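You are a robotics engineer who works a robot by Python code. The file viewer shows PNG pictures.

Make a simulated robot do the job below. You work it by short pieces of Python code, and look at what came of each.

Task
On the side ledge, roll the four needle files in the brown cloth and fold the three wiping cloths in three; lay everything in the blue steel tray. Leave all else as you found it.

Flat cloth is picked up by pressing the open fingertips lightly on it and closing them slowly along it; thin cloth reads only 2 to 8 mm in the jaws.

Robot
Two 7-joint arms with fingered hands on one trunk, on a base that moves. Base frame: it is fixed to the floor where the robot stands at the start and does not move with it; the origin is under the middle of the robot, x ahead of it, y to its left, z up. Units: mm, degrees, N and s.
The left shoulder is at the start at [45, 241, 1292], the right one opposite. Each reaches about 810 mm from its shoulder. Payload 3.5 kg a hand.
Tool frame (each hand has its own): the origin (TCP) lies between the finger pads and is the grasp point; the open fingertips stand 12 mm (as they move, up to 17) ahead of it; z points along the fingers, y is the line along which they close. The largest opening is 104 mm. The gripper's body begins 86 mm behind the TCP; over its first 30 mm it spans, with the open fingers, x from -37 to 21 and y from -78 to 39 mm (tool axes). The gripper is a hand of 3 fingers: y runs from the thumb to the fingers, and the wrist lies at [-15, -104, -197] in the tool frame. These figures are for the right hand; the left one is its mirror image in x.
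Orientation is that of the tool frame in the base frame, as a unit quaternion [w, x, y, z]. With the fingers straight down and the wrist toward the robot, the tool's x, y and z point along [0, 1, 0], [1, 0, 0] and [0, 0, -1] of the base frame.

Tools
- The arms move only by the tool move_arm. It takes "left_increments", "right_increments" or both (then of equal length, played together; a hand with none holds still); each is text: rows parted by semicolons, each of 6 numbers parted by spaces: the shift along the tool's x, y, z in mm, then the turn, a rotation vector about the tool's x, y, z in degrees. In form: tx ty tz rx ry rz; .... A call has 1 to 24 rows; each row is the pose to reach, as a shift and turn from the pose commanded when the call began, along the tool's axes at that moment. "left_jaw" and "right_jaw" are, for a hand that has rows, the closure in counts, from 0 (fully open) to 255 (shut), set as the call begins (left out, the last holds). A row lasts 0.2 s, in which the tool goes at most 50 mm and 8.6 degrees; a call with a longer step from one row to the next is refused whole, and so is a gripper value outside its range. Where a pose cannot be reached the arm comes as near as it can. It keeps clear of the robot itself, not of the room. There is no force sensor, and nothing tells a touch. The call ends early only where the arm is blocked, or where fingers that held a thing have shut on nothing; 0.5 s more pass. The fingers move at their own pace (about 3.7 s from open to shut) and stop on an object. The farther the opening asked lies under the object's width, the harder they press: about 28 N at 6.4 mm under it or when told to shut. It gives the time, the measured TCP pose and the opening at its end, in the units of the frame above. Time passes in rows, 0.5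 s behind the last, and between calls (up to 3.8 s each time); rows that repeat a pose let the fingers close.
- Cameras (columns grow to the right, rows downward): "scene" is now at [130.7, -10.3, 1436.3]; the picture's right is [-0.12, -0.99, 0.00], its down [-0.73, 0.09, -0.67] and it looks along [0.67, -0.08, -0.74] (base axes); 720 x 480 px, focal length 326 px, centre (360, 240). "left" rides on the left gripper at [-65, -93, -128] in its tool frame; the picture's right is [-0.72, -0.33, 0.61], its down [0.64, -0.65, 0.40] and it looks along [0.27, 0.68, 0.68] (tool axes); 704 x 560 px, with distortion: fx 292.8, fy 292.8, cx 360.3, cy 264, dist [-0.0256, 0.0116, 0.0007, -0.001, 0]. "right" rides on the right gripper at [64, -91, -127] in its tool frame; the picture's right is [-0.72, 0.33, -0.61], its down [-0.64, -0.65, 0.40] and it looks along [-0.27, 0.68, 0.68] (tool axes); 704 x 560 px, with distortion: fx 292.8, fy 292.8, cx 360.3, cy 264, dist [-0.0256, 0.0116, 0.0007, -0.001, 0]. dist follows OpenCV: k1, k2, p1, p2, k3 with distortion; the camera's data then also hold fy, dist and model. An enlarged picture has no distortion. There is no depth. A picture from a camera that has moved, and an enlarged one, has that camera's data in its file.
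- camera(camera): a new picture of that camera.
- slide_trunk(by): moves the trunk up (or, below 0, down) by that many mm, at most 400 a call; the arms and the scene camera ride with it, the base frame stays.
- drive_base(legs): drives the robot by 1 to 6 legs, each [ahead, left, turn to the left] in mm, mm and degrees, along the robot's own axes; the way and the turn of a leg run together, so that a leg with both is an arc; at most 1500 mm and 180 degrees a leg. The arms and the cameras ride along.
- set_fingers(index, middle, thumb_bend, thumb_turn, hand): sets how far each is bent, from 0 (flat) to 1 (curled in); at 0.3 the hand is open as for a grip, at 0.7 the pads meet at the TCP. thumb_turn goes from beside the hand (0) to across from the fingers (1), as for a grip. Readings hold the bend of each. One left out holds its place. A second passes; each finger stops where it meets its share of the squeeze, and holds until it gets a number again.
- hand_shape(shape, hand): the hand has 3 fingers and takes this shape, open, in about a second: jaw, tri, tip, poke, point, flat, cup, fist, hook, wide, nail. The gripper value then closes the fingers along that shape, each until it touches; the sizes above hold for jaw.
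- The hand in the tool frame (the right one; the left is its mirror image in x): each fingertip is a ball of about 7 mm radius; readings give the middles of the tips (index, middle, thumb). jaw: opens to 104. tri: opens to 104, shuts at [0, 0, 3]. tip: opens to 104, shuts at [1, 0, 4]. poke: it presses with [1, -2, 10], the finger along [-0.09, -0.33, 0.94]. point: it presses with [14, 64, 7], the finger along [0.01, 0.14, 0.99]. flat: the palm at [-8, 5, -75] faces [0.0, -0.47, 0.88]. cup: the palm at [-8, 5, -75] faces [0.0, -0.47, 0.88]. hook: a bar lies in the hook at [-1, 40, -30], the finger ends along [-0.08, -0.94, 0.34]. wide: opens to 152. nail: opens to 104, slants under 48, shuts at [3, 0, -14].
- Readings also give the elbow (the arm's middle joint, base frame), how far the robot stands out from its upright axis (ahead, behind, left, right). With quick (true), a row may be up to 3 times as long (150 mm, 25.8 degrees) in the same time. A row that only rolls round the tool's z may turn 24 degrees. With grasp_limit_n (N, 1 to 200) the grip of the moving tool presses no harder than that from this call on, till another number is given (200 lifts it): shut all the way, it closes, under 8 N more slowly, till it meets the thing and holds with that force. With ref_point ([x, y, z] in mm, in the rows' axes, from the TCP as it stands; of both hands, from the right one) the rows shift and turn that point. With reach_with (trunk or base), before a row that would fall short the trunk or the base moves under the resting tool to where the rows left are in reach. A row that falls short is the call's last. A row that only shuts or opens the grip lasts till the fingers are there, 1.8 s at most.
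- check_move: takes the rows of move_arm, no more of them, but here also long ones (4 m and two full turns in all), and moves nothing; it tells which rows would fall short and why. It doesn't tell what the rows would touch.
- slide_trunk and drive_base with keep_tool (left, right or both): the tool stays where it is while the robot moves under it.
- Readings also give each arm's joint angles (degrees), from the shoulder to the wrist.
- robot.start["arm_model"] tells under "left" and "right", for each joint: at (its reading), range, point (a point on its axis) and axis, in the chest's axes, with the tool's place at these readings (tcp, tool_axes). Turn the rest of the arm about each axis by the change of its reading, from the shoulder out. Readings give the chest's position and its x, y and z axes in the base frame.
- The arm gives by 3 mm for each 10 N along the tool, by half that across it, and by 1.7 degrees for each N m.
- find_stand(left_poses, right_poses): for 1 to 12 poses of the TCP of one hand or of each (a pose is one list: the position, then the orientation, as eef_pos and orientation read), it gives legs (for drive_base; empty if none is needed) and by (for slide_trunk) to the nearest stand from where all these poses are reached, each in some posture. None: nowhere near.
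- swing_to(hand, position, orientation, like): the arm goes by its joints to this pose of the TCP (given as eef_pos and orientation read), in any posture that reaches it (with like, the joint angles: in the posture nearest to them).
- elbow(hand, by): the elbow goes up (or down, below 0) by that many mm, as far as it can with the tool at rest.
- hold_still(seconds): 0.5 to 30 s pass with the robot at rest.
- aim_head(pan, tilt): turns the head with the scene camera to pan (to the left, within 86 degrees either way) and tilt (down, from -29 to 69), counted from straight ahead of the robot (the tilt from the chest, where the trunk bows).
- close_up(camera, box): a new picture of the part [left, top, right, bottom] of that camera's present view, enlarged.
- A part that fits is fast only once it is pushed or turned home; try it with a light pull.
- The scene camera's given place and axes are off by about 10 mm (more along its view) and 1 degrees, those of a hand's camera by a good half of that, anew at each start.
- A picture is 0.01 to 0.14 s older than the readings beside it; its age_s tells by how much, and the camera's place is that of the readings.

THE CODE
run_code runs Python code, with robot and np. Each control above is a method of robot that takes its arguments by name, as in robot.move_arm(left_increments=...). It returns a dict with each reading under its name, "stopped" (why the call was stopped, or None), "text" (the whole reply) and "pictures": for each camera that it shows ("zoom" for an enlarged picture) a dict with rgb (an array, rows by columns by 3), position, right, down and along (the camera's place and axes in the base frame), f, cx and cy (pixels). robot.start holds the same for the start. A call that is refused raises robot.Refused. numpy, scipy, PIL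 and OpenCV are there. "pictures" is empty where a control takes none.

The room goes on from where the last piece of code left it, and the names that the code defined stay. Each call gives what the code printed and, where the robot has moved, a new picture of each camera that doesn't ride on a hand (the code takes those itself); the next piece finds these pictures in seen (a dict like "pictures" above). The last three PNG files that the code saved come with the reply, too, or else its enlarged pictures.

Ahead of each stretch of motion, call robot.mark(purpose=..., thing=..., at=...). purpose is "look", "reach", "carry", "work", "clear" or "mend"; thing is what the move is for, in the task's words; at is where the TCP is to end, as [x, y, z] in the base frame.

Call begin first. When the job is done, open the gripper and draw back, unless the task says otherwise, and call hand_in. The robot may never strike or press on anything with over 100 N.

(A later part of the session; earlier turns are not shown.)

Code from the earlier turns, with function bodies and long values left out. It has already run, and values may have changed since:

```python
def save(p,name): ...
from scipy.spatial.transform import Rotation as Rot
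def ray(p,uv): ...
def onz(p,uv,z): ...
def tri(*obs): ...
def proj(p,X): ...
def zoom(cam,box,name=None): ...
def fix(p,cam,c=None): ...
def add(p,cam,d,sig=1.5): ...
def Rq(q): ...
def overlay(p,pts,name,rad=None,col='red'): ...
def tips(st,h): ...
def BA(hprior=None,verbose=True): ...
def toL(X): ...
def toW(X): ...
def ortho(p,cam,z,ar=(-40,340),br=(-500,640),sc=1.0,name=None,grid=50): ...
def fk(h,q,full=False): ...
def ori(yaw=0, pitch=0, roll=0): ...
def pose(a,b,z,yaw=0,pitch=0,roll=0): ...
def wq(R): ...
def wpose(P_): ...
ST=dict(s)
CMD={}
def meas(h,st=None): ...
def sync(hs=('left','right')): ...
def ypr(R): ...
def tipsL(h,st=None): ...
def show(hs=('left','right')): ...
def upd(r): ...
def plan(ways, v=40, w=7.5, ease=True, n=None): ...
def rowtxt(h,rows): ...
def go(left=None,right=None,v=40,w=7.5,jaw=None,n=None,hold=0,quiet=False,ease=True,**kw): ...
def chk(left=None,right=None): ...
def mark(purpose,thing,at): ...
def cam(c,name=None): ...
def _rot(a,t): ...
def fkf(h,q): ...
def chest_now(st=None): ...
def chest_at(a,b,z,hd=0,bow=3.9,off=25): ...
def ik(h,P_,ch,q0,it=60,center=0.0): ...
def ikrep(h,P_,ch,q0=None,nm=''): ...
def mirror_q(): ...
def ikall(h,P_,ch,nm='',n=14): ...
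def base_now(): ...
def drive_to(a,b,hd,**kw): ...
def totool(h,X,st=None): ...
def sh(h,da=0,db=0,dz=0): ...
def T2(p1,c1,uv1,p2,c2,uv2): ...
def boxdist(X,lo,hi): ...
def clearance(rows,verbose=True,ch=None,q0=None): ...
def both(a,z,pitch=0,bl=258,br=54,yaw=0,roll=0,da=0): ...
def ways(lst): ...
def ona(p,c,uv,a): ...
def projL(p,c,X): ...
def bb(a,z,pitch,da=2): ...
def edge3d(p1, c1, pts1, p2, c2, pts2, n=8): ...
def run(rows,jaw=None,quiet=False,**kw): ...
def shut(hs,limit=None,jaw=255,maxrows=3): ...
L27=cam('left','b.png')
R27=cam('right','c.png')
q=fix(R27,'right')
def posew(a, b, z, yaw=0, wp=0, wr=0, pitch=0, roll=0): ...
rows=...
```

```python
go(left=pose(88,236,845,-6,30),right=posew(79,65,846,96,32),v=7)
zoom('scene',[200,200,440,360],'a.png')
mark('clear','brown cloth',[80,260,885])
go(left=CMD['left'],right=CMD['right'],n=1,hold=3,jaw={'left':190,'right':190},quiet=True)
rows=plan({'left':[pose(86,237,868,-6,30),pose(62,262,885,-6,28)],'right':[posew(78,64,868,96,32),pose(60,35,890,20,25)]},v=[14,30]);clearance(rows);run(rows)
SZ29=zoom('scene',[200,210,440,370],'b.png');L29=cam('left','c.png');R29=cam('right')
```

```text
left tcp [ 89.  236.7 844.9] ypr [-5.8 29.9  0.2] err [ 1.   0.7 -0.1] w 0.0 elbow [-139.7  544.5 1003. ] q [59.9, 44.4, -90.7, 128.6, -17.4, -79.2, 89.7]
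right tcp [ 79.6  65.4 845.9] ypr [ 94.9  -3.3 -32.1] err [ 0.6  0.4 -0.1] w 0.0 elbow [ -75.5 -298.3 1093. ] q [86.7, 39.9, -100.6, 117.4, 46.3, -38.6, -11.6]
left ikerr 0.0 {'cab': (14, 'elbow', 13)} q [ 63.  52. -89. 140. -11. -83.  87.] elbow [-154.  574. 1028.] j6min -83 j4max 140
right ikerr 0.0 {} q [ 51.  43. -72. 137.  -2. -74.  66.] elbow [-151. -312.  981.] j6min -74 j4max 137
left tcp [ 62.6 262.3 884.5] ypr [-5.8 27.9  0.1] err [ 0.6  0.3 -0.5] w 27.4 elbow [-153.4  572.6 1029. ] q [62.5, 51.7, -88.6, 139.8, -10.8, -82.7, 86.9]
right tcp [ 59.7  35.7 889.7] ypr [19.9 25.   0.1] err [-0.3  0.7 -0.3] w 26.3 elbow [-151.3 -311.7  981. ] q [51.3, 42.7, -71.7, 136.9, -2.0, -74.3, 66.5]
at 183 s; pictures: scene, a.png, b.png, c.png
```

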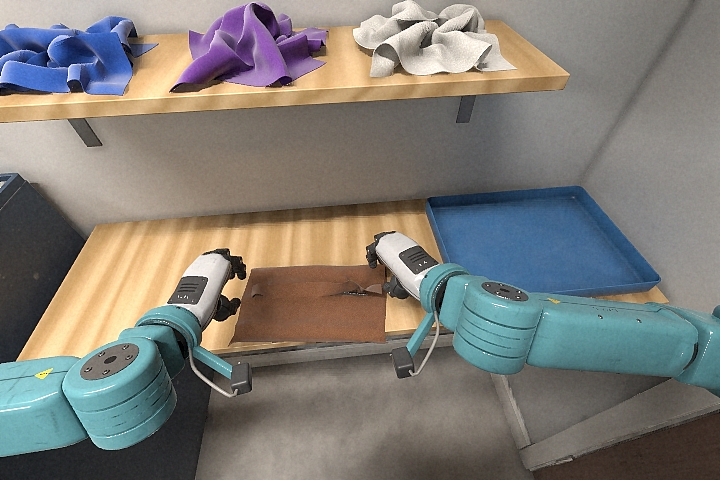

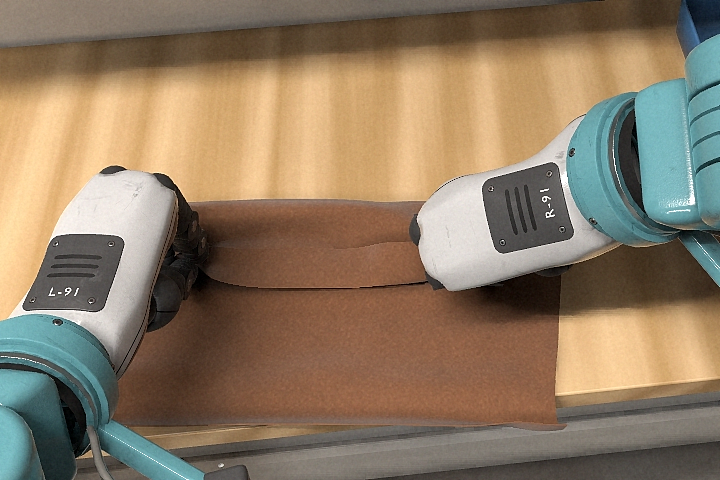

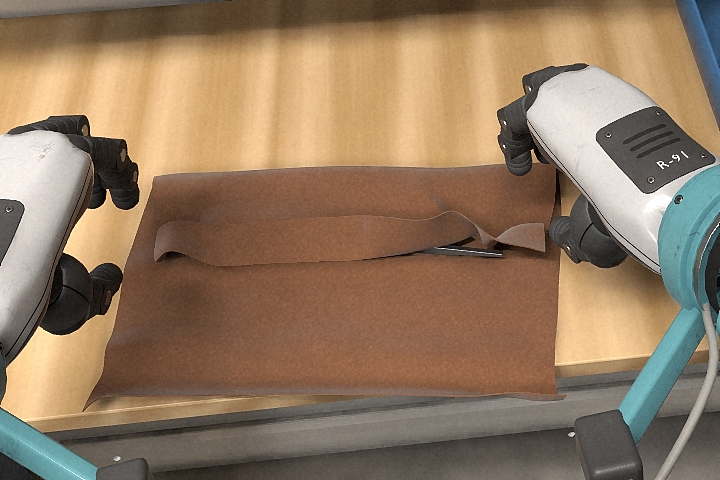

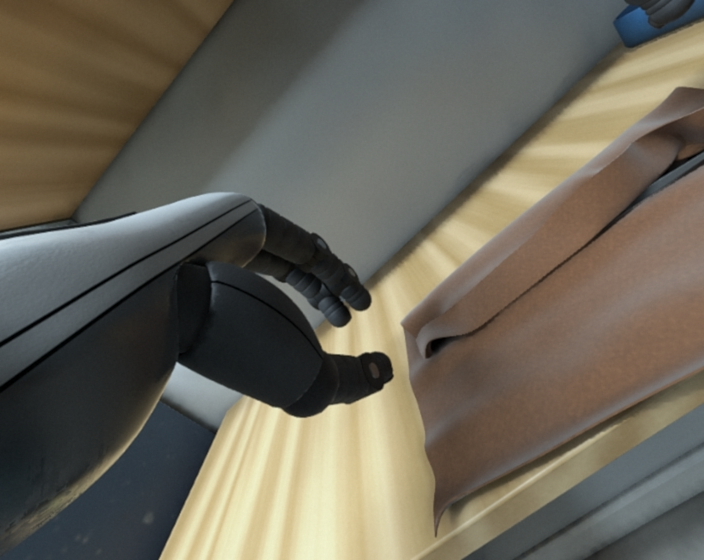

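```python
LZ29=zoom('left',[370,400,570,560],'a.png');save(R29,'b.png');ortho(SZ29,'scene',824,ar=(-50,200),br=(-10,310),sc=2.4,name='c.png',grid=20)
print(T2(SZ29,'scene',(82,412),L29,'left',(436,538)))
```

```text
(array([ -4.9, 281.2, 828.4]), np.float64(0.17092422159009327))
at 183 s; pictures: a.png, b.png, c.png
```

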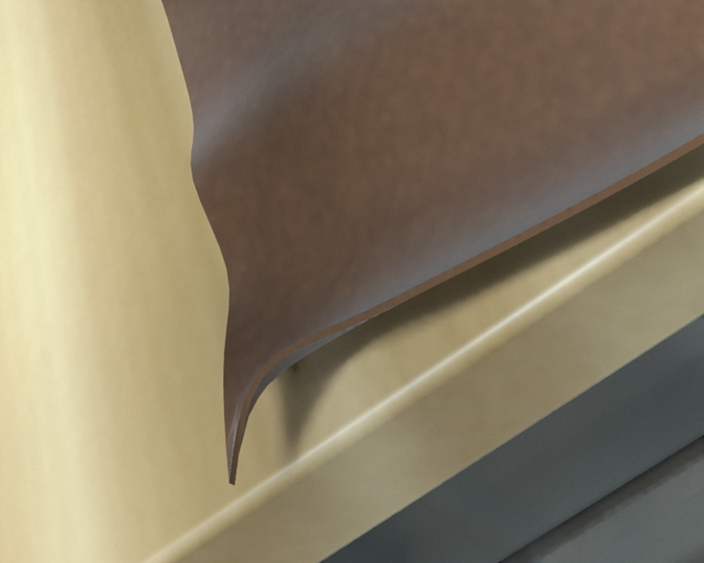

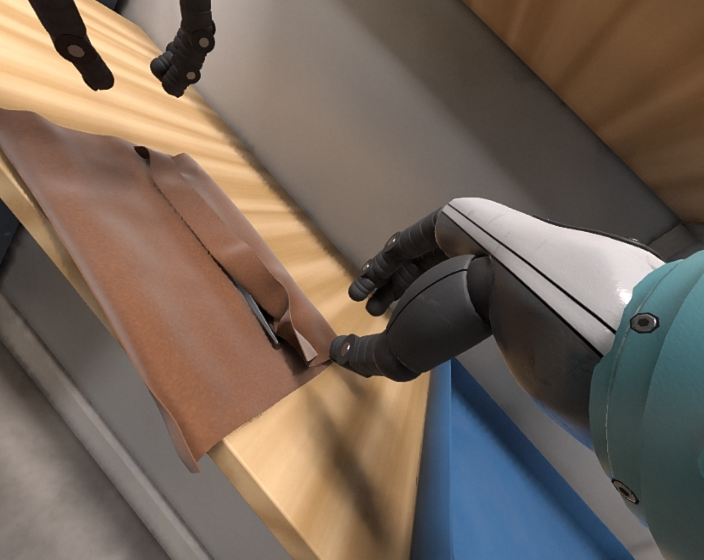

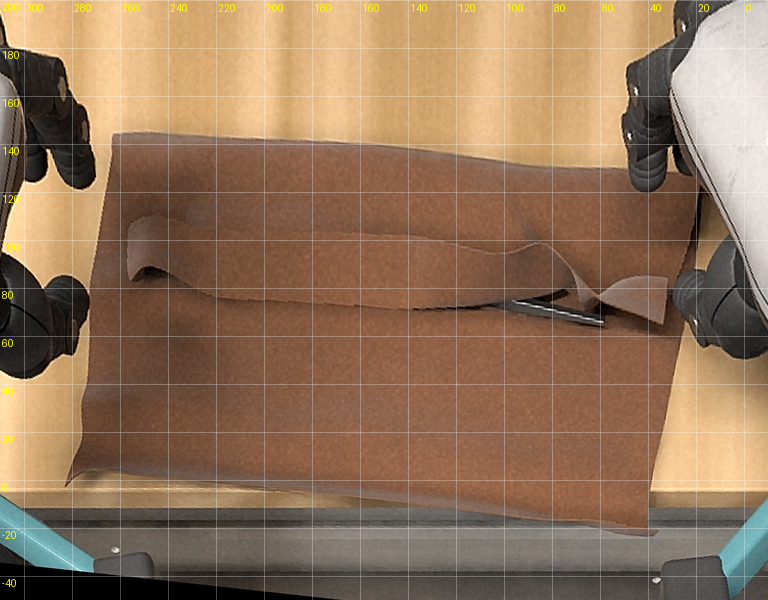

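```python
def safe(rows,m=4,ignore=()):
    o=clearance(rows)
    for h in o:
        assert o[h][1]<3,('ik',h)
        for k,v in o[h][0].items():
            assert k in ignore or v[0]>=m,(h,k,v)
    return rows
def fpose(a,b,zc,pitch,half=27,yaw=0):
    # TCP pose that puts the middle of the finger tips (not the thumb) at a, zc
    R=ori(yaw,pitch);o=R.apply([0,half,4]);return (np.array([a-o[0],b,zc-o[2]]),R)
Wl=[pose(20,262,880,-3,34),fpose(30,262,850,40),fpose(30,262,827.3,40)];Wr=[pose(15,50,880,6,34),fpose(14,56,850,40),fpose(14,56,827.3,40)]
rows=plan({'left':Wl,'right':Wr},v=[30,25,9]);clearance(rows)
r=chk(left=[Wl[1],Wl[2],fpose(2,262,827.3,40)],right=[Wr[1],Wr[2],fpose(2,56,827.3,40)])
```

```text
left ikerr 1.9 {'ledge': (23, 'knuckle', 7), 'cab': (-1, 'elbow', 2)} q [  45.   45. -102.  131.  -49.  -93.   99.] elbow [-190.  549.  963.] j6min -94 j4max 144
right ikerr 0.0 {'ledge': (24, 'knuckle', 7)} q [ 32.  27. -90. 124. -55. -94.  85.] elbow [-213. -239.  894.] j6min -96 j4max 140
right hand would fall short: row 1, 2, 3 (row 1: the arm would meet the robot's body; short by 21.0 mm and 6.0 degrees; the last pose is in reach with the trunk moved by 50.0 mm; with reach_with the robot looks for a place from which the rows are in reach)
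left fingertips at the last pose, as now bent (base frame): [[489.0, 179.0, 822.0], [492.0, 196.0, 824.0], [458.0, 191.0, 796.0]]
right fingertips at the last pose, as now bent (base frame): [[458.0, -12.0, 823.0], [456.0, -29.0, 823.0], [425.0, -12.0, 797.0]]
at 183 s; pictures: scene
```

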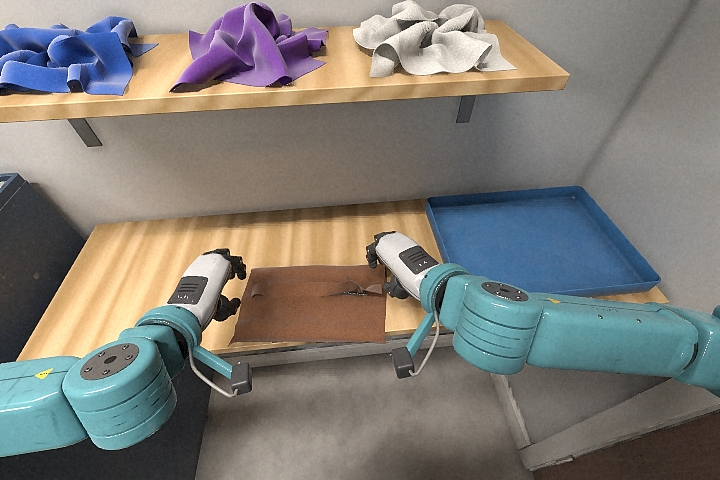

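```python
mark('reach','brown cloth',[7,262,813])
r=upd(robot.slide_trunk(by=120,keep_tool='both'));show();print(chest_now()[0])
def resync(hs=('left','right')):
    for h in hs:
        p,Rr=meas(h);CMD[h]=(p+[0,0,0.4],Rr)
resync()
rows=plan({'left':Wl,'right':Wr},v=[30,25,9]);clearance(rows)
r=chk(left=[Wl[1],Wl[2],fpose(2,262,827.3,40)],right=[Wr[1],Wr[2],fpose(2,56,827.3,40)])
```

```text
left tcp [ 62.7 262.3 884. ] ypr [-5.7 27.8  0.1] err [ 0.7  0.3 -1. ] w 27.4 elbow [-186.7  546.9 1112. ] q [50.7, 45.0, -96.0, 115.6, -24.8, -68.5, 99.4]
right tcp [ 60.3  35.8 889.1] ypr [20.1 25.   0. ] err [ 0.3  0.8 -0.9] w 26.3 elbow [-202.6 -295.8 1072. ] q [39.0, 39.1, -77.6, 113.9, -17.3, -54.5, 75.6]
[-371.7  112.6 1277. ]
left ikerr 0.0 {'ledge': (23, 'knuckle', 7)} q [  35.   36. -101.  101.  -53.  -81.  117.] elbow [-226.  510. 1049.] j6min -82 j4max 119
right ikerr 0.0 {'ledge': (24, 'knuckle', 7)} q [ 18.  22. -82.  95. -63. -75. 102.] elbow [-279. -214.  994.] j6min -77 j4max 115
every row is in reach
left fingertips at the last pose, as now bent (base frame): [[489.0, 179.0, 823.0], [492.0, 196.0, 824.0], [457.0, 191.0, 796.0]]
right fingertips at the last pose, as now bent (base frame): [[458.0, -12.0, 824.0], [455.0, -29.0, 824.0], [425.0, -13.0, 797.0]]
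at 185 s; pictures: scene
```

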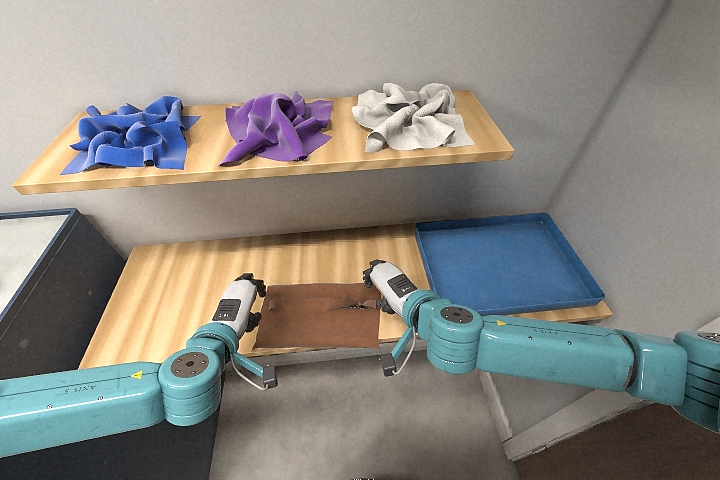

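```python
run(safe(rows),jaw={'left':158,'right':158})
print(tipsL('left'),tipsL('right'))
zoom('left',[280,220,560,470],'a.png')
mark('work','brown cloth',CMD['left'][0]-[28,0,0])
go(left=sh('left',-28),right=sh('right',-12),v=8)
zoom('left',[280,220,560,470],'b.png');zoom('right',[150,220,430,470],'c.png')
```

```text
left ikerr 0.0 {'ledge': (23, 'knuckle', 7)} q [  35.   36. -101.  101.  -53.  -81.  117.] elbow [-226.  510. 1049.] j6min -82 j4max 119
right ikerr 0.0 {'ledge': (24, 'knuckle', 7)} q [ 18.  22. -82.  95. -63. -75. 102.] elbow [-279. -214.  994.] j6min -77 j4max 115
left tcp [  6.7 262.2 813.3] ypr [-0.1 40.  -0.2] err [-0.   0.2  0.3] w 39.2 elbow [-229.5  511.5 1049. ] q [34.3, 36.7, -100.6, 100.4, -53.9, -80.3, 116.6]
right tcp [ -9.9  56.3 813.8] ypr [-0.1 40.  -0. ] err [-0.7  0.3  0.8] w 38.1 elbow [-280.  -213.2  994. ] q [17.8, 21.8, -81.8, 94.5, -63.2, -75.4, 101.9]
[[ 30.6 255.9 827.1]
 [ 29.3 272.7 827.1]
 [-12.8 262.  792.6]] [[ 13.8  62.  828.6]
 [ 13.9  44.8 827.9]
 [-29.3  56.5 793.5]]
left tcp [-21.2 262.7 813.1] ypr [-0.  39.8 -0.2] err [0.  0.7 0.1] w 40.0 elbow [-239.2  515.  1047. ] q [32.3, 37.5, -102.7, 103.1, -56.1, -83.9, 116.4]
right tcp [-21.9  55.9 813.5] ypr [-0.  39.9 -0.1] err [-0.6 -0.1  0.5] w 39.5 elbow [-282.6 -215.7  994. ] q [17.4, 22.3, -83.4, 95.7, -63.6, -77.2, 102.1]
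at 189 s; pictures: scene, a.png, b.png, c.png
```

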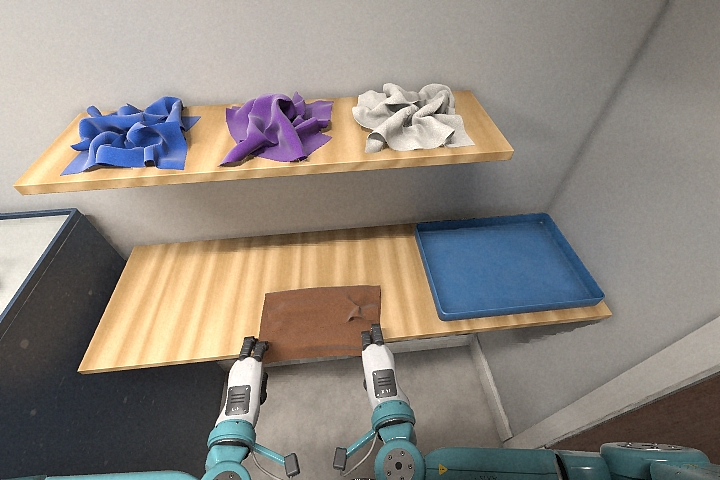

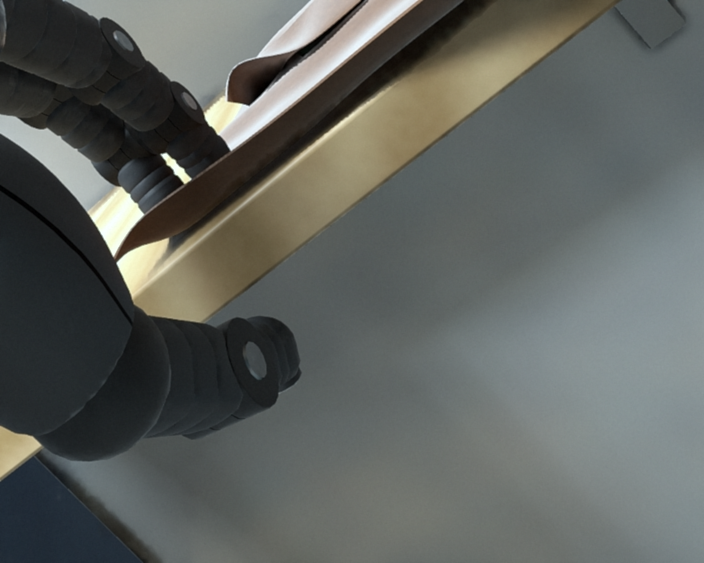

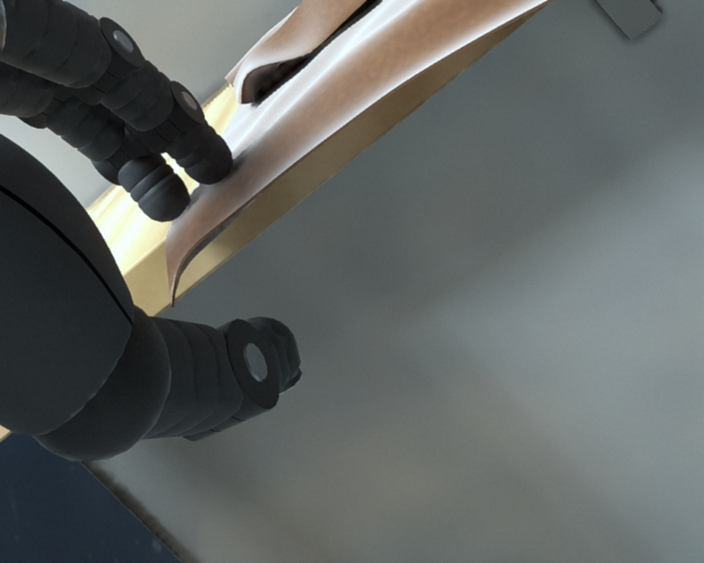

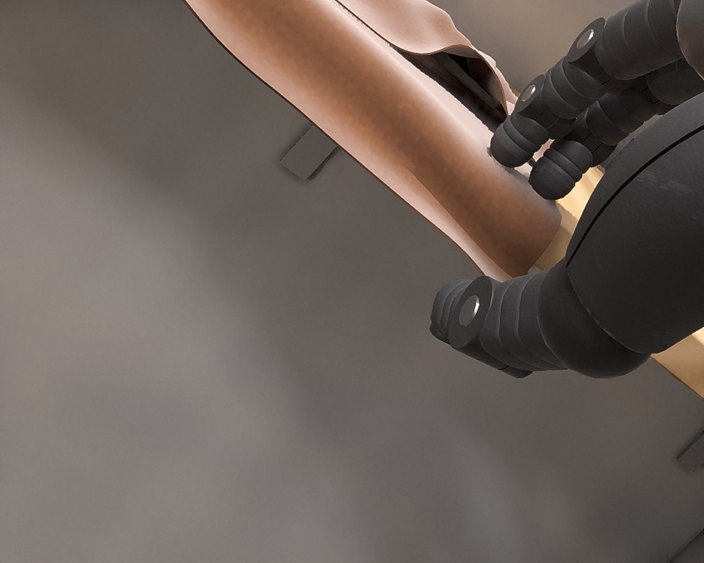

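```python
SZ30=zoom('scene',[225,300,405,420],'a.png');L30=cam('left','b.png');R30=cam('right','c.png');RZ30=zoom('right',[150,220,430,470]);LZ30=zoom('left',[280,220,560,470])
```

```text
at 189 s; pictures: a.png, b.png, c.png
```

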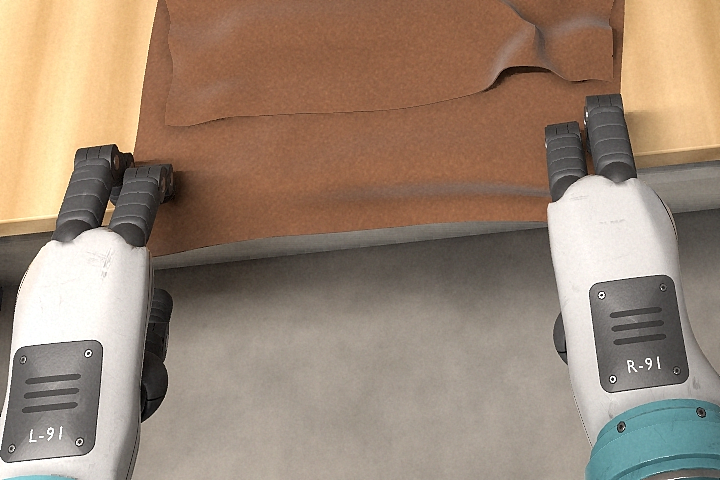

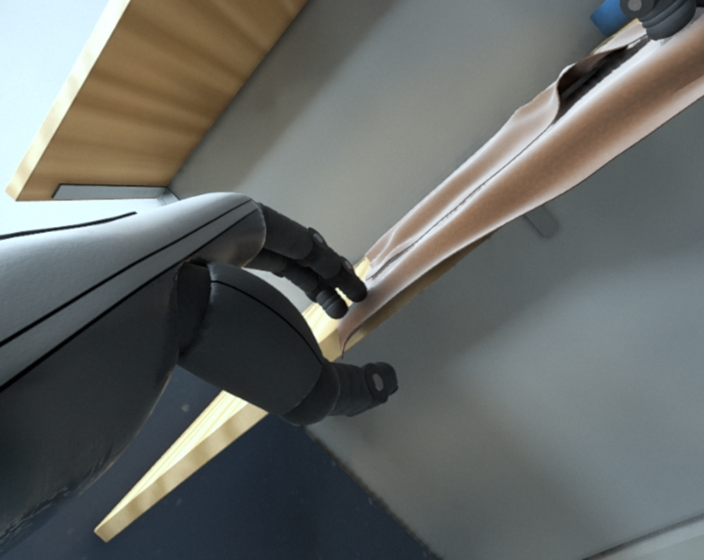

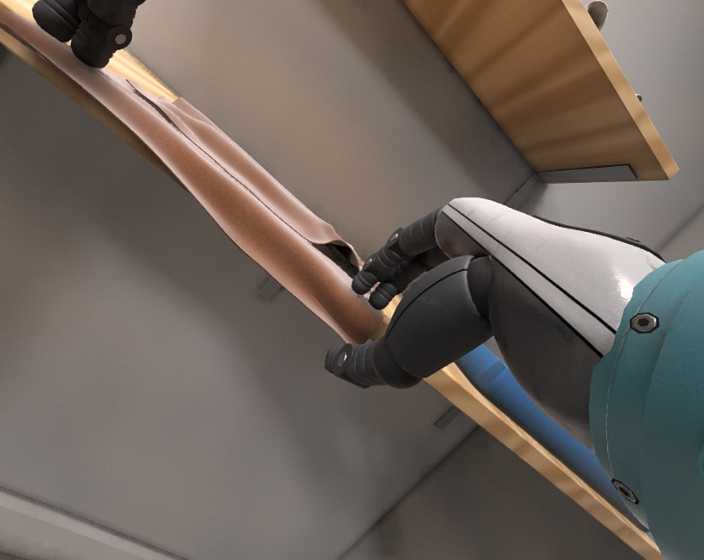

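```python
print(edge3d(SZ30,'scene',[(545,221),(480,222),(400,226)],RZ30,'right',[(185,0),(230,52),(300,112),(370,170),(430,218),(480,270),(490,280)]))
print(edge3d(SZ30,'scene',[(160,255),(200,247),(280,234)],LZ30,'left',[(173,305),(182,268),(215,230),(260,192),(330,145),(400,97),(470,50),(545,5)]))
```

```text
[[-23.9  74.5 803.    0. ]
 [-20.7 106.1 802.5   0.1]
 [-19.2 144.8 804.5   0.1]]
[[-26.3 255.8 818.4   0. ]
 [-24.2 237.6 817.6   0. ]
 [-20.4 201.  813.3   0. ]]
at 189 s; pictures: none, as the robot has not moved
```

```python
tr=fpose(1,56,829.5,57)
r=chk(right=[tr,pose(-14,56,826,0,57)])
assert 'every row' in r['text']
mark('reach','brown cloth',[-14,262,828])
go(right=tr,w=6,quiet=True)
rows=plan({'left':[pose(-15,262,828,0,42)],'right':[pose(-14.5,56,826,0,57)]},n=7,ease=False)
for h in rows: rows[h]+= [rows[h][-1]]*2
run(rows,jaw={'left':255,'right':255},grasp_limit_n=20)
print(ST['left_fingertips'],ST['right_fingertips'])
zoom('left',[280,220,560,470],'a.png');zoom('right',[150,220,430,470],'b.png')
```

```text
every row is in reach
right fingertips at the last pose, as now bent (base frame): [[465.0, -13.0, 847.0], [462.0, -30.0, 847.0], [433.0, -14.0, 801.0]]
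left tcp [-15.4 262.1 828.4] ypr [-0.5 42.2  0.3] err [-0.4  0.1  0.4] w 0.0 elbow [-237.6  517.3 1049. ] q [32.7, 38.0, -102.1, 104.7, -57.6, -84.9, 115.0]
right tcp [-14.6  56.4 826.2] ypr [-0.2 56.8 -0.1] err [-0.1  0.4  0.2] w 0.0 elbow [-285.  -194.7  988. ] q [17.0, 18.2, -86.5, 81.9, -82.4, -83.1, 115.4]
[[-6.1, 1.8, 3.8], [10.0, 1.1, 4.8], [0.1, -7.8, 5.2]] [[7.4, 1.3, 3.5], [-10.9, 2.8, 2.5], [-0.8, -9.2, 3.7]]
at 193 s; pictures: scene, a.png, b.png
```

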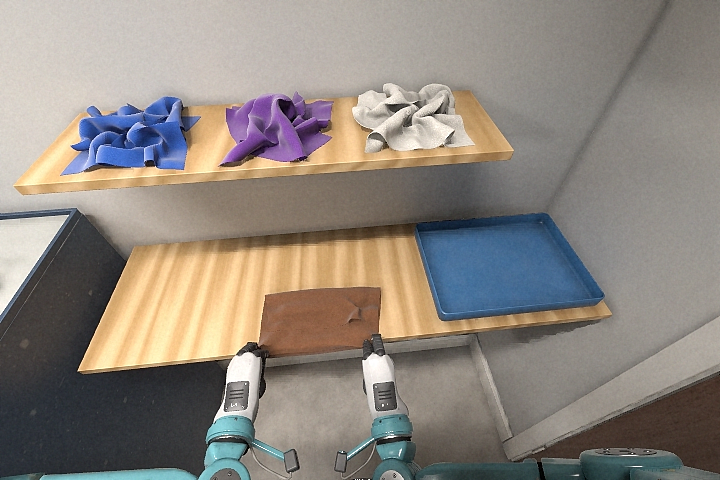

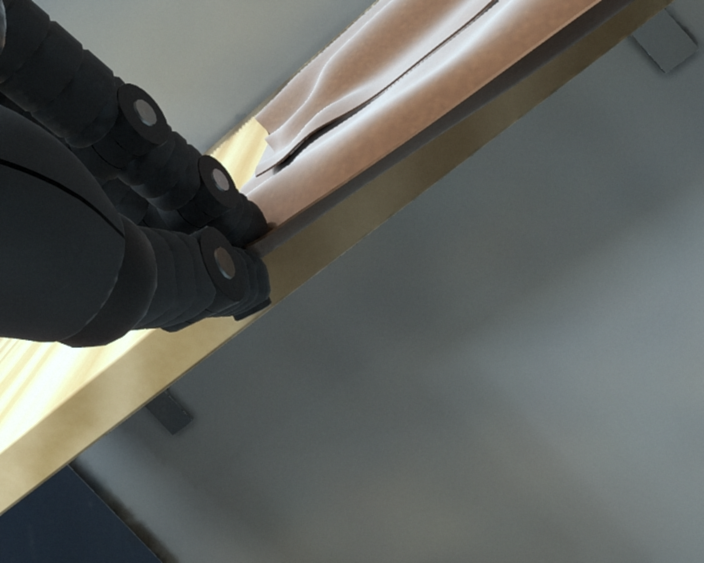

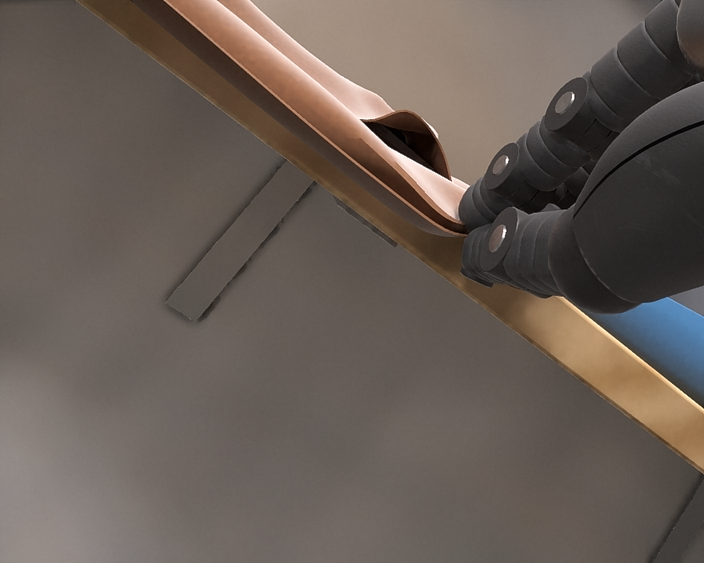

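```python
SZ31=zoom('scene',[235,260,400,370]);ortho(SZ31,'scene',826,ar=(-50,200),br=(-10,310),sc=2.4,name='a.png',grid=20)
mark('work','brown cloth',[95,260,920])
rows=plan({'left':[pose(-3,261,862,-2,38),pose(35,259,902,-3,30),pose(88,256,920,-4,20)],'right':[pose(-6,55,862,-2,48),pose(28,53,902,-3,34),pose(80,51,920,-4,20)]},v=12);run(safe(rows))
SZ32=zoom('scene',[235,240,400,350],'b.png');cam('right','c.png')
```

```text
left ikerr 0.0 {} q [ 57.  44. -89. 117.  -4. -70.  88.] elbow [-164.  541. 1132.] j6min -84 j4max 122
right ikerr 0.0 {} q [ 32.  19. -62. 110. -19. -84.  68.] elbow [-204. -202. 1022.] j6min -84 j4max 114
left tcp [ 87.7 255.8 920.7] ypr [-3.9 20.2 -0.3] err [-0.3 -0.2  0.7] w 0.0 elbow [-164.5  541.4 1132. ] q [57.1, 43.7, -89.4, 117.1, -4.3, -69.8, 88.7]
right tcp [ 79.7  51.6 920.5] ypr [-3.9 19.9 -0.2] err [-0.3  0.6  0.5] w 0.0 elbow [-201.7 -202.4 1024. ] q [32.4, 19.2, -62.6, 110.3, -18.9, -83.9, 68.1]
at 201 s; pictures: scene, a.png, b.png, c.png
```

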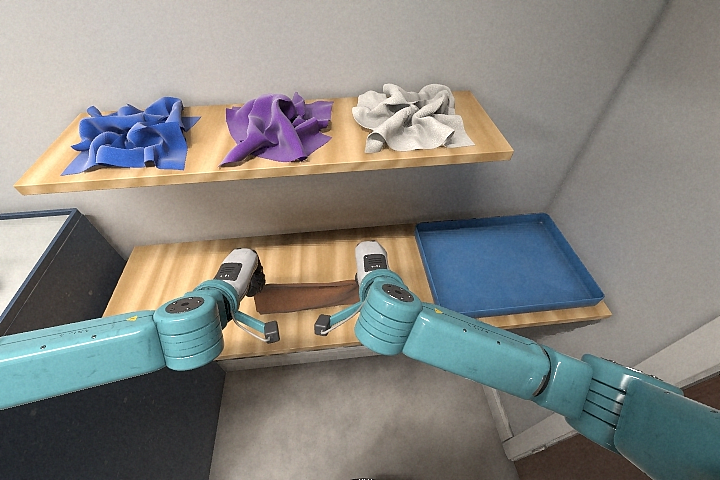

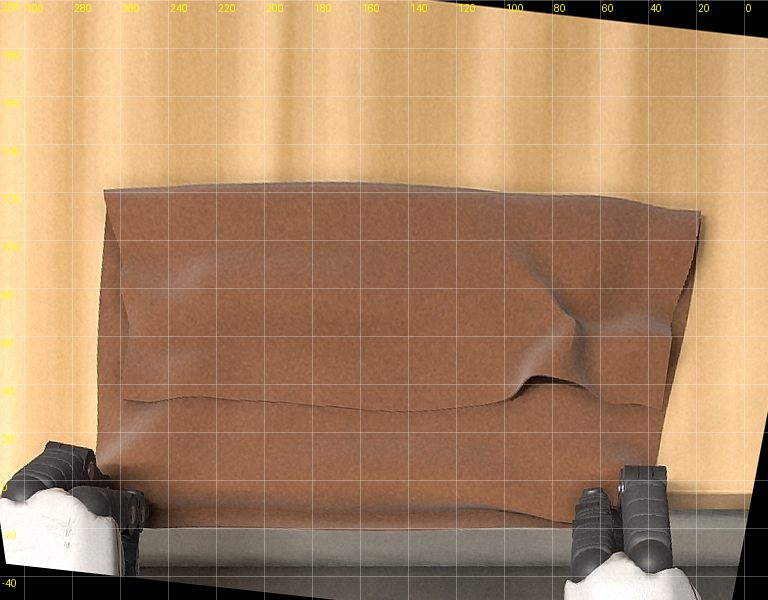

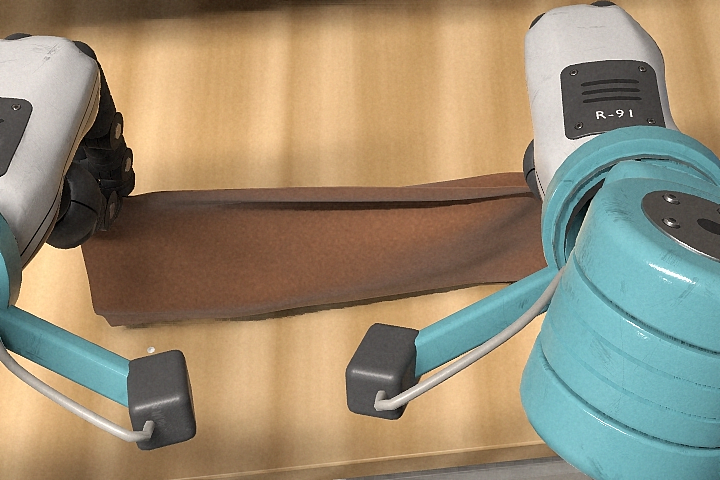

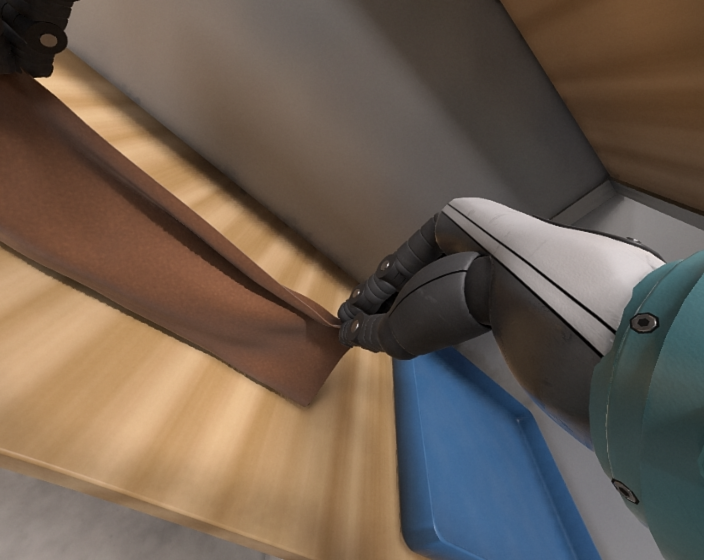

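```python
mark('look','brown cloth',[25,258,885])
rows=plan({'left':[pose(50,257,908,-4,28),pose(22,258,882,-4,35)],'right':[pose(44,52,908,-4,28),pose(17,53,882,-4,35)]},v=14);run(safe(rows))
SZ33=zoom('scene',[235,240,400,350],'a.png');L33=cam('left','b.png');R33=cam('right','c.png')
```

```text
left ikerr 0.0 {} q [ 42.  44. -97. 118. -41. -77. 104.] elbow [-214.  544. 1087.] j6min -77 j4max 121
right ikerr 0.0 {} q [ 21.  22. -75. 109. -50. -81.  85.] elbow [-262. -216. 1001.] j6min -84 j4max 113
left tcp [ 22.  257.9 881.8] ypr [-4.1 35.3 -0. ] err [ 0.  -0.1 -0.2] w 0.0 elbow [-213.6  544.5 1087. ] q [41.6, 44.4, -97.3, 117.7, -41.8, -76.5, 103.8]
right tcp [ 16.1  53.4 881.9] ypr [-4.1 35.2  0.1] err [-0.9  0.4 -0.1] w 0.0 elbow [-261.2 -216.2 1001. ] q [20.9, 22.2, -75.0, 109.2, -50.0, -81.0, 85.3]
at 203 s; pictures: scene, a.png, b.png, c.png
```

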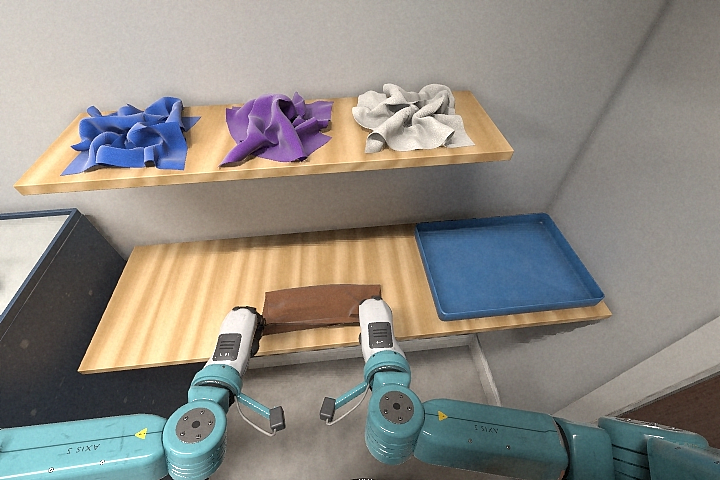

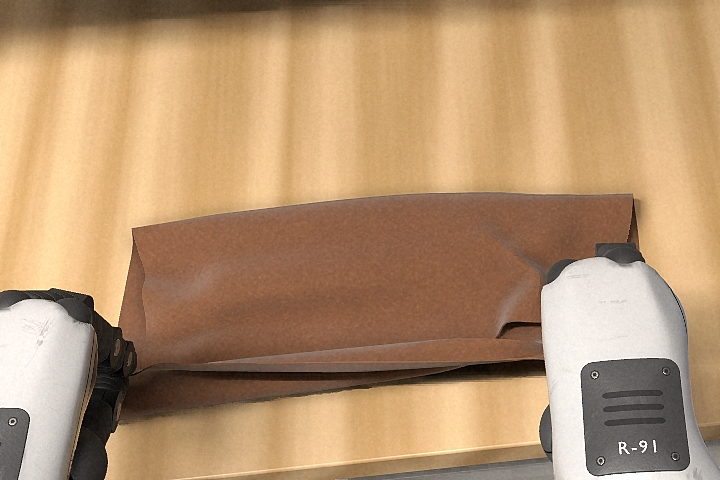

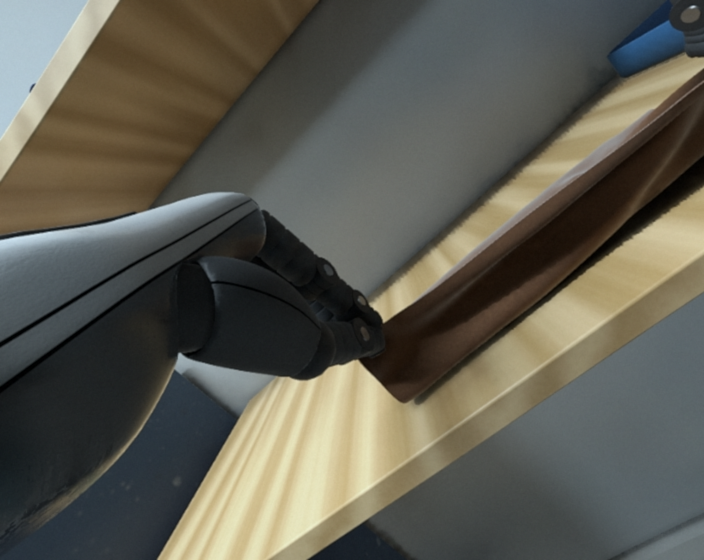

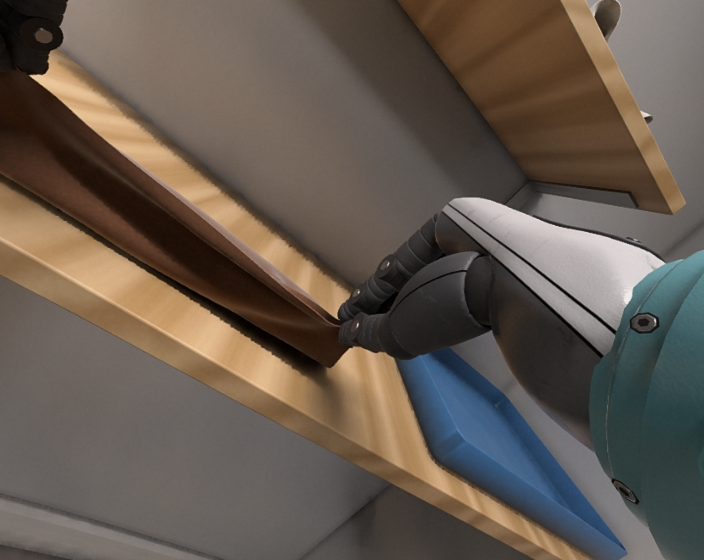

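```python
mark('work','brown cloth',[95,251,970])
rows=plan({'left':[pose(52,255,920,-5,35),pose(85,252,968,-5,35)],'right':[pose(44,50,920,-5,35),pose(75,47,968,-5,35)]},v=9);run(safe(rows))
SZ34=zoom('scene',[235,230,400,340],'a.png');L34=cam('left','b.png');R34=cam('right','c.png')
```

```text
left ikerr 0.0 {} q [ 54.  46. -90. 124. -23. -74.  93.] elbow [-178.  550. 1127.] j6min -76 j4max 124
right ikerr 0.0 {} q [ 30.  21. -67. 117. -37. -85.  72.] elbow [-214. -211. 1020.] j6min -85 j4max 117
left tcp [ 84.2 251.7 968.3] ypr [-5.1 35.2 -0. ] err [-0.8 -0.3  0.3] w 0.0 elbow [-177.1  550.5 1128. ] q [54.6, 46.0, -91.1, 123.9, -23.7, -74.1, 94.0]
right tcp [ 74.7  47.3 968. ] ypr [-5.  35.   0.1] err [-0.3  0.3  0. ] w 0.0 elbow [-214.5 -210.6 1018. ] q [29.9, 20.9, -66.5, 116.6, -36.8, -84.8, 71.9]
at 207 s; pictures: scene, a.png, b.png, c.png
```

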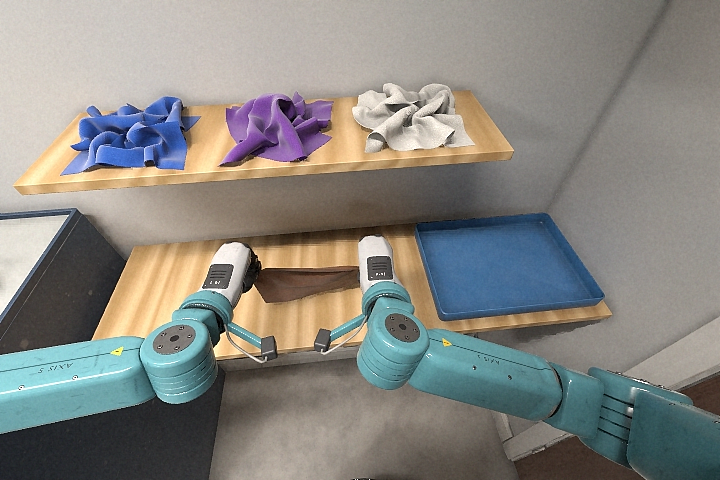

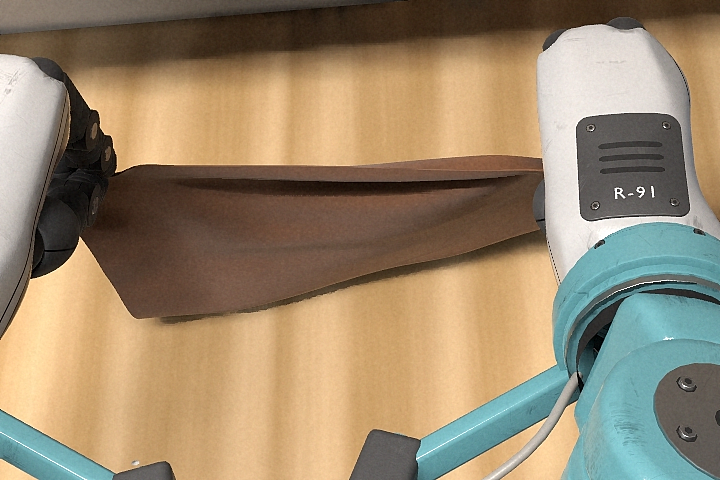

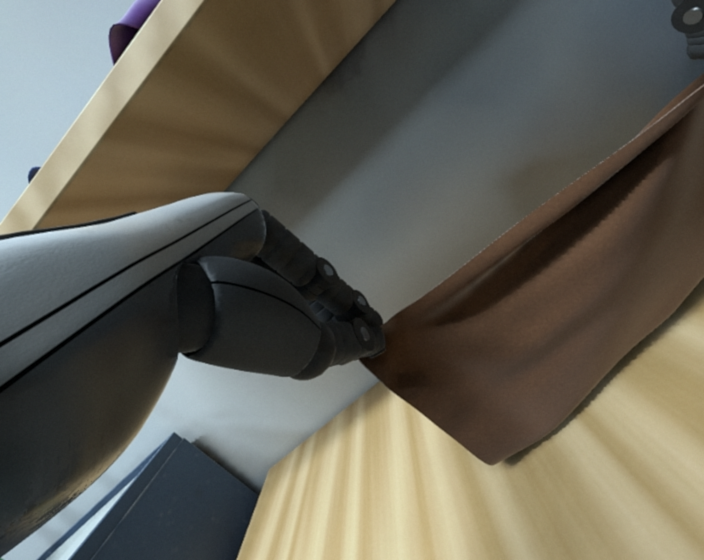

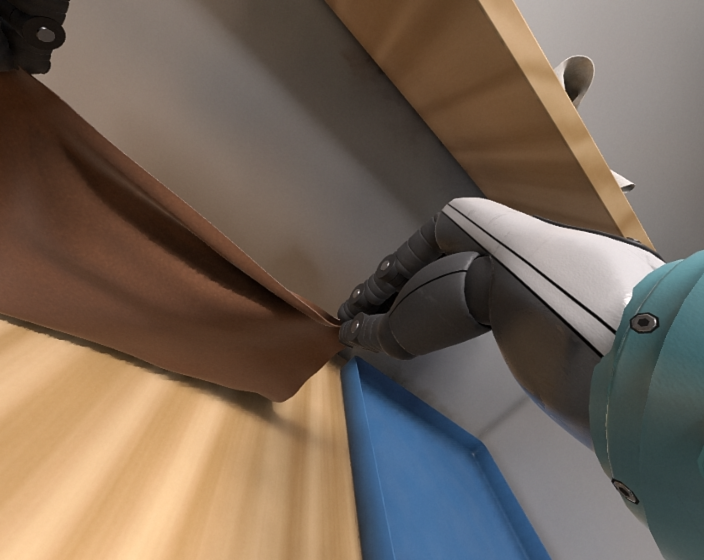

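```python
mark('look','brown cloth',[5,259,905])
rows=plan({'left':[pose(40,256,945,-5,35),pose(2,259,902,-5,35)],'right':[pose(33,51,945,-5,35),pose(-2,54,902,-5,35)]},v=16);run(safe(rows))
SZ35=zoom('scene',[235,245,400,355],'a.png');L35=cam('left','b.png');ortho(SZ35,'scene',828,ar=(0,220),br=(-10,310),sc=2.4,name='c.png',grid=20);
```

```text
left ikerr 0.0 {} q [ 42.  47. -99. 125. -42. -79. 101.] elbow [-218.  555. 1095.] j6min -79 j4max 128
right ikerr 0.0 {} q [ 20.  22. -75. 115. -51. -86.  82.] elbow [-268. -216.  998.] j6min -87 j4max 119
left tcp [  1.6 259.6 902. ] ypr [-5.1 35.2 -0. ] err [-0.4  0.6 -0. ] w 0.0 elbow [-220.5  555.5 1094. ] q [41.7, 47.2, -98.5, 124.4, -42.3, -79.0, 101.5]
right tcp [ -2.3  54.7 902. ] ypr [-5.  35.1  0. ] err [-0.3  0.7 -0. ] w 0.0 elbow [-268.6 -214.4  998. ] q [19.4, 22.0, -75.4, 114.6, -51.2, -85.6, 81.7]
at 209 s; pictures: scene, a.png, b.png, c.png
```

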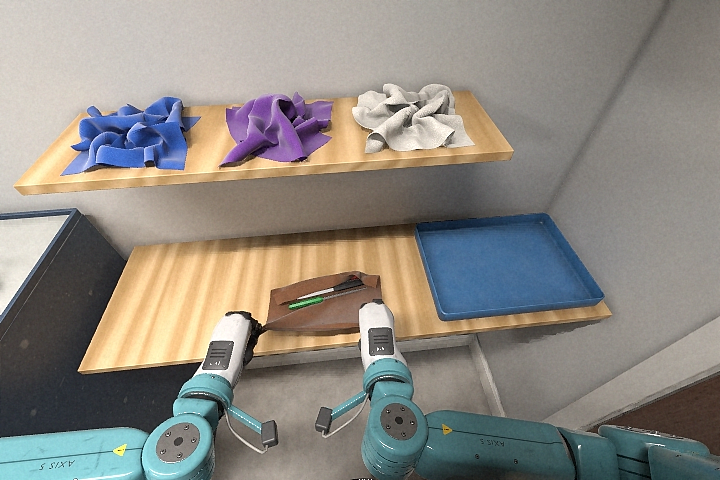

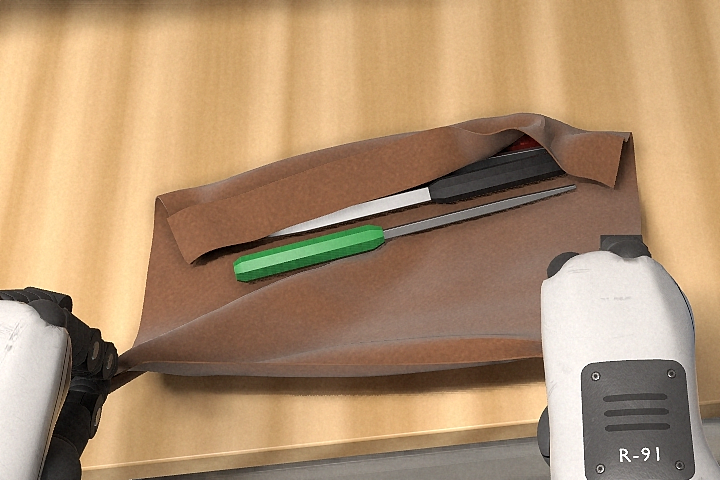

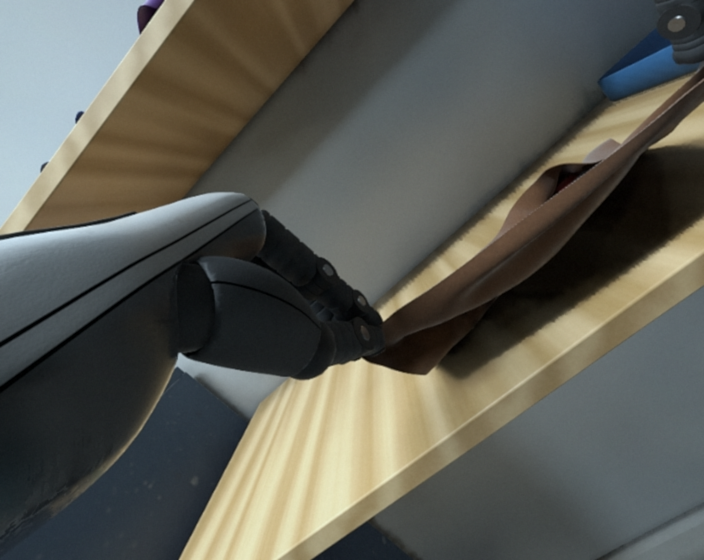

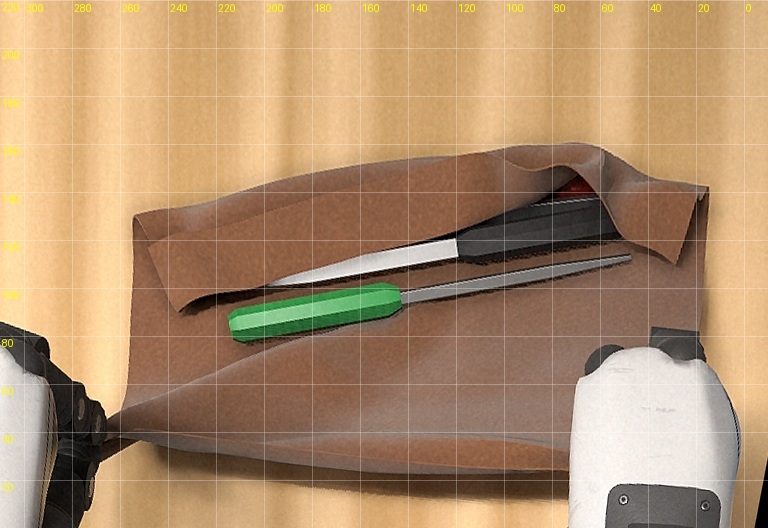

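```python
mark('work','brown cloth',[236,240,840])
rows=plan({'left':[pose(45,256,945,-4,35),pose(112,252,975,-3,35),pose(165,249,960,-3,30)],'right':[pose(38,51,925,-4,35),pose(100,48,945,-3,35),pose(150,45,938,-3,30)]},v=13);run(safe(rows))
SZ36=zoom('scene',[235,230,400,340],'a.png');L36=cam('left','b.png');R36=cam('right','c.png')
```

```text
left ikerr 0.0 {} q [ 61.  39. -87. 107.  -9. -65.  90.] elbow [-142.  520. 1138.] j6min -79 j4max 127
right ikerr 0.0 {} q [ 38.  19. -63. 100. -24. -72.  72.] elbow [-180. -202. 1038.] j6min -85 j4max 115
left tcp [164.5 249.  960.9] ypr [-3.3 30.4  0.3] err [-0.5 -0.   0.9] w 0.0 elbow [-140.9  521.  1140. ] q [61.3, 38.8, -87.6, 106.8, -9.8, -65.0, 90.3]
right tcp [150.2  45.6 938. ] ypr [-3.4 29.8  0. ] err [ 0.2  0.6 -0. ] w 0.0 elbow [-179.8 -199.8 1038. ] q [37.4, 18.6, -62.4, 99.8, -24.4, -72.5, 72.2]
at 213 s; pictures: scene, a.png, b.png, c.png
```

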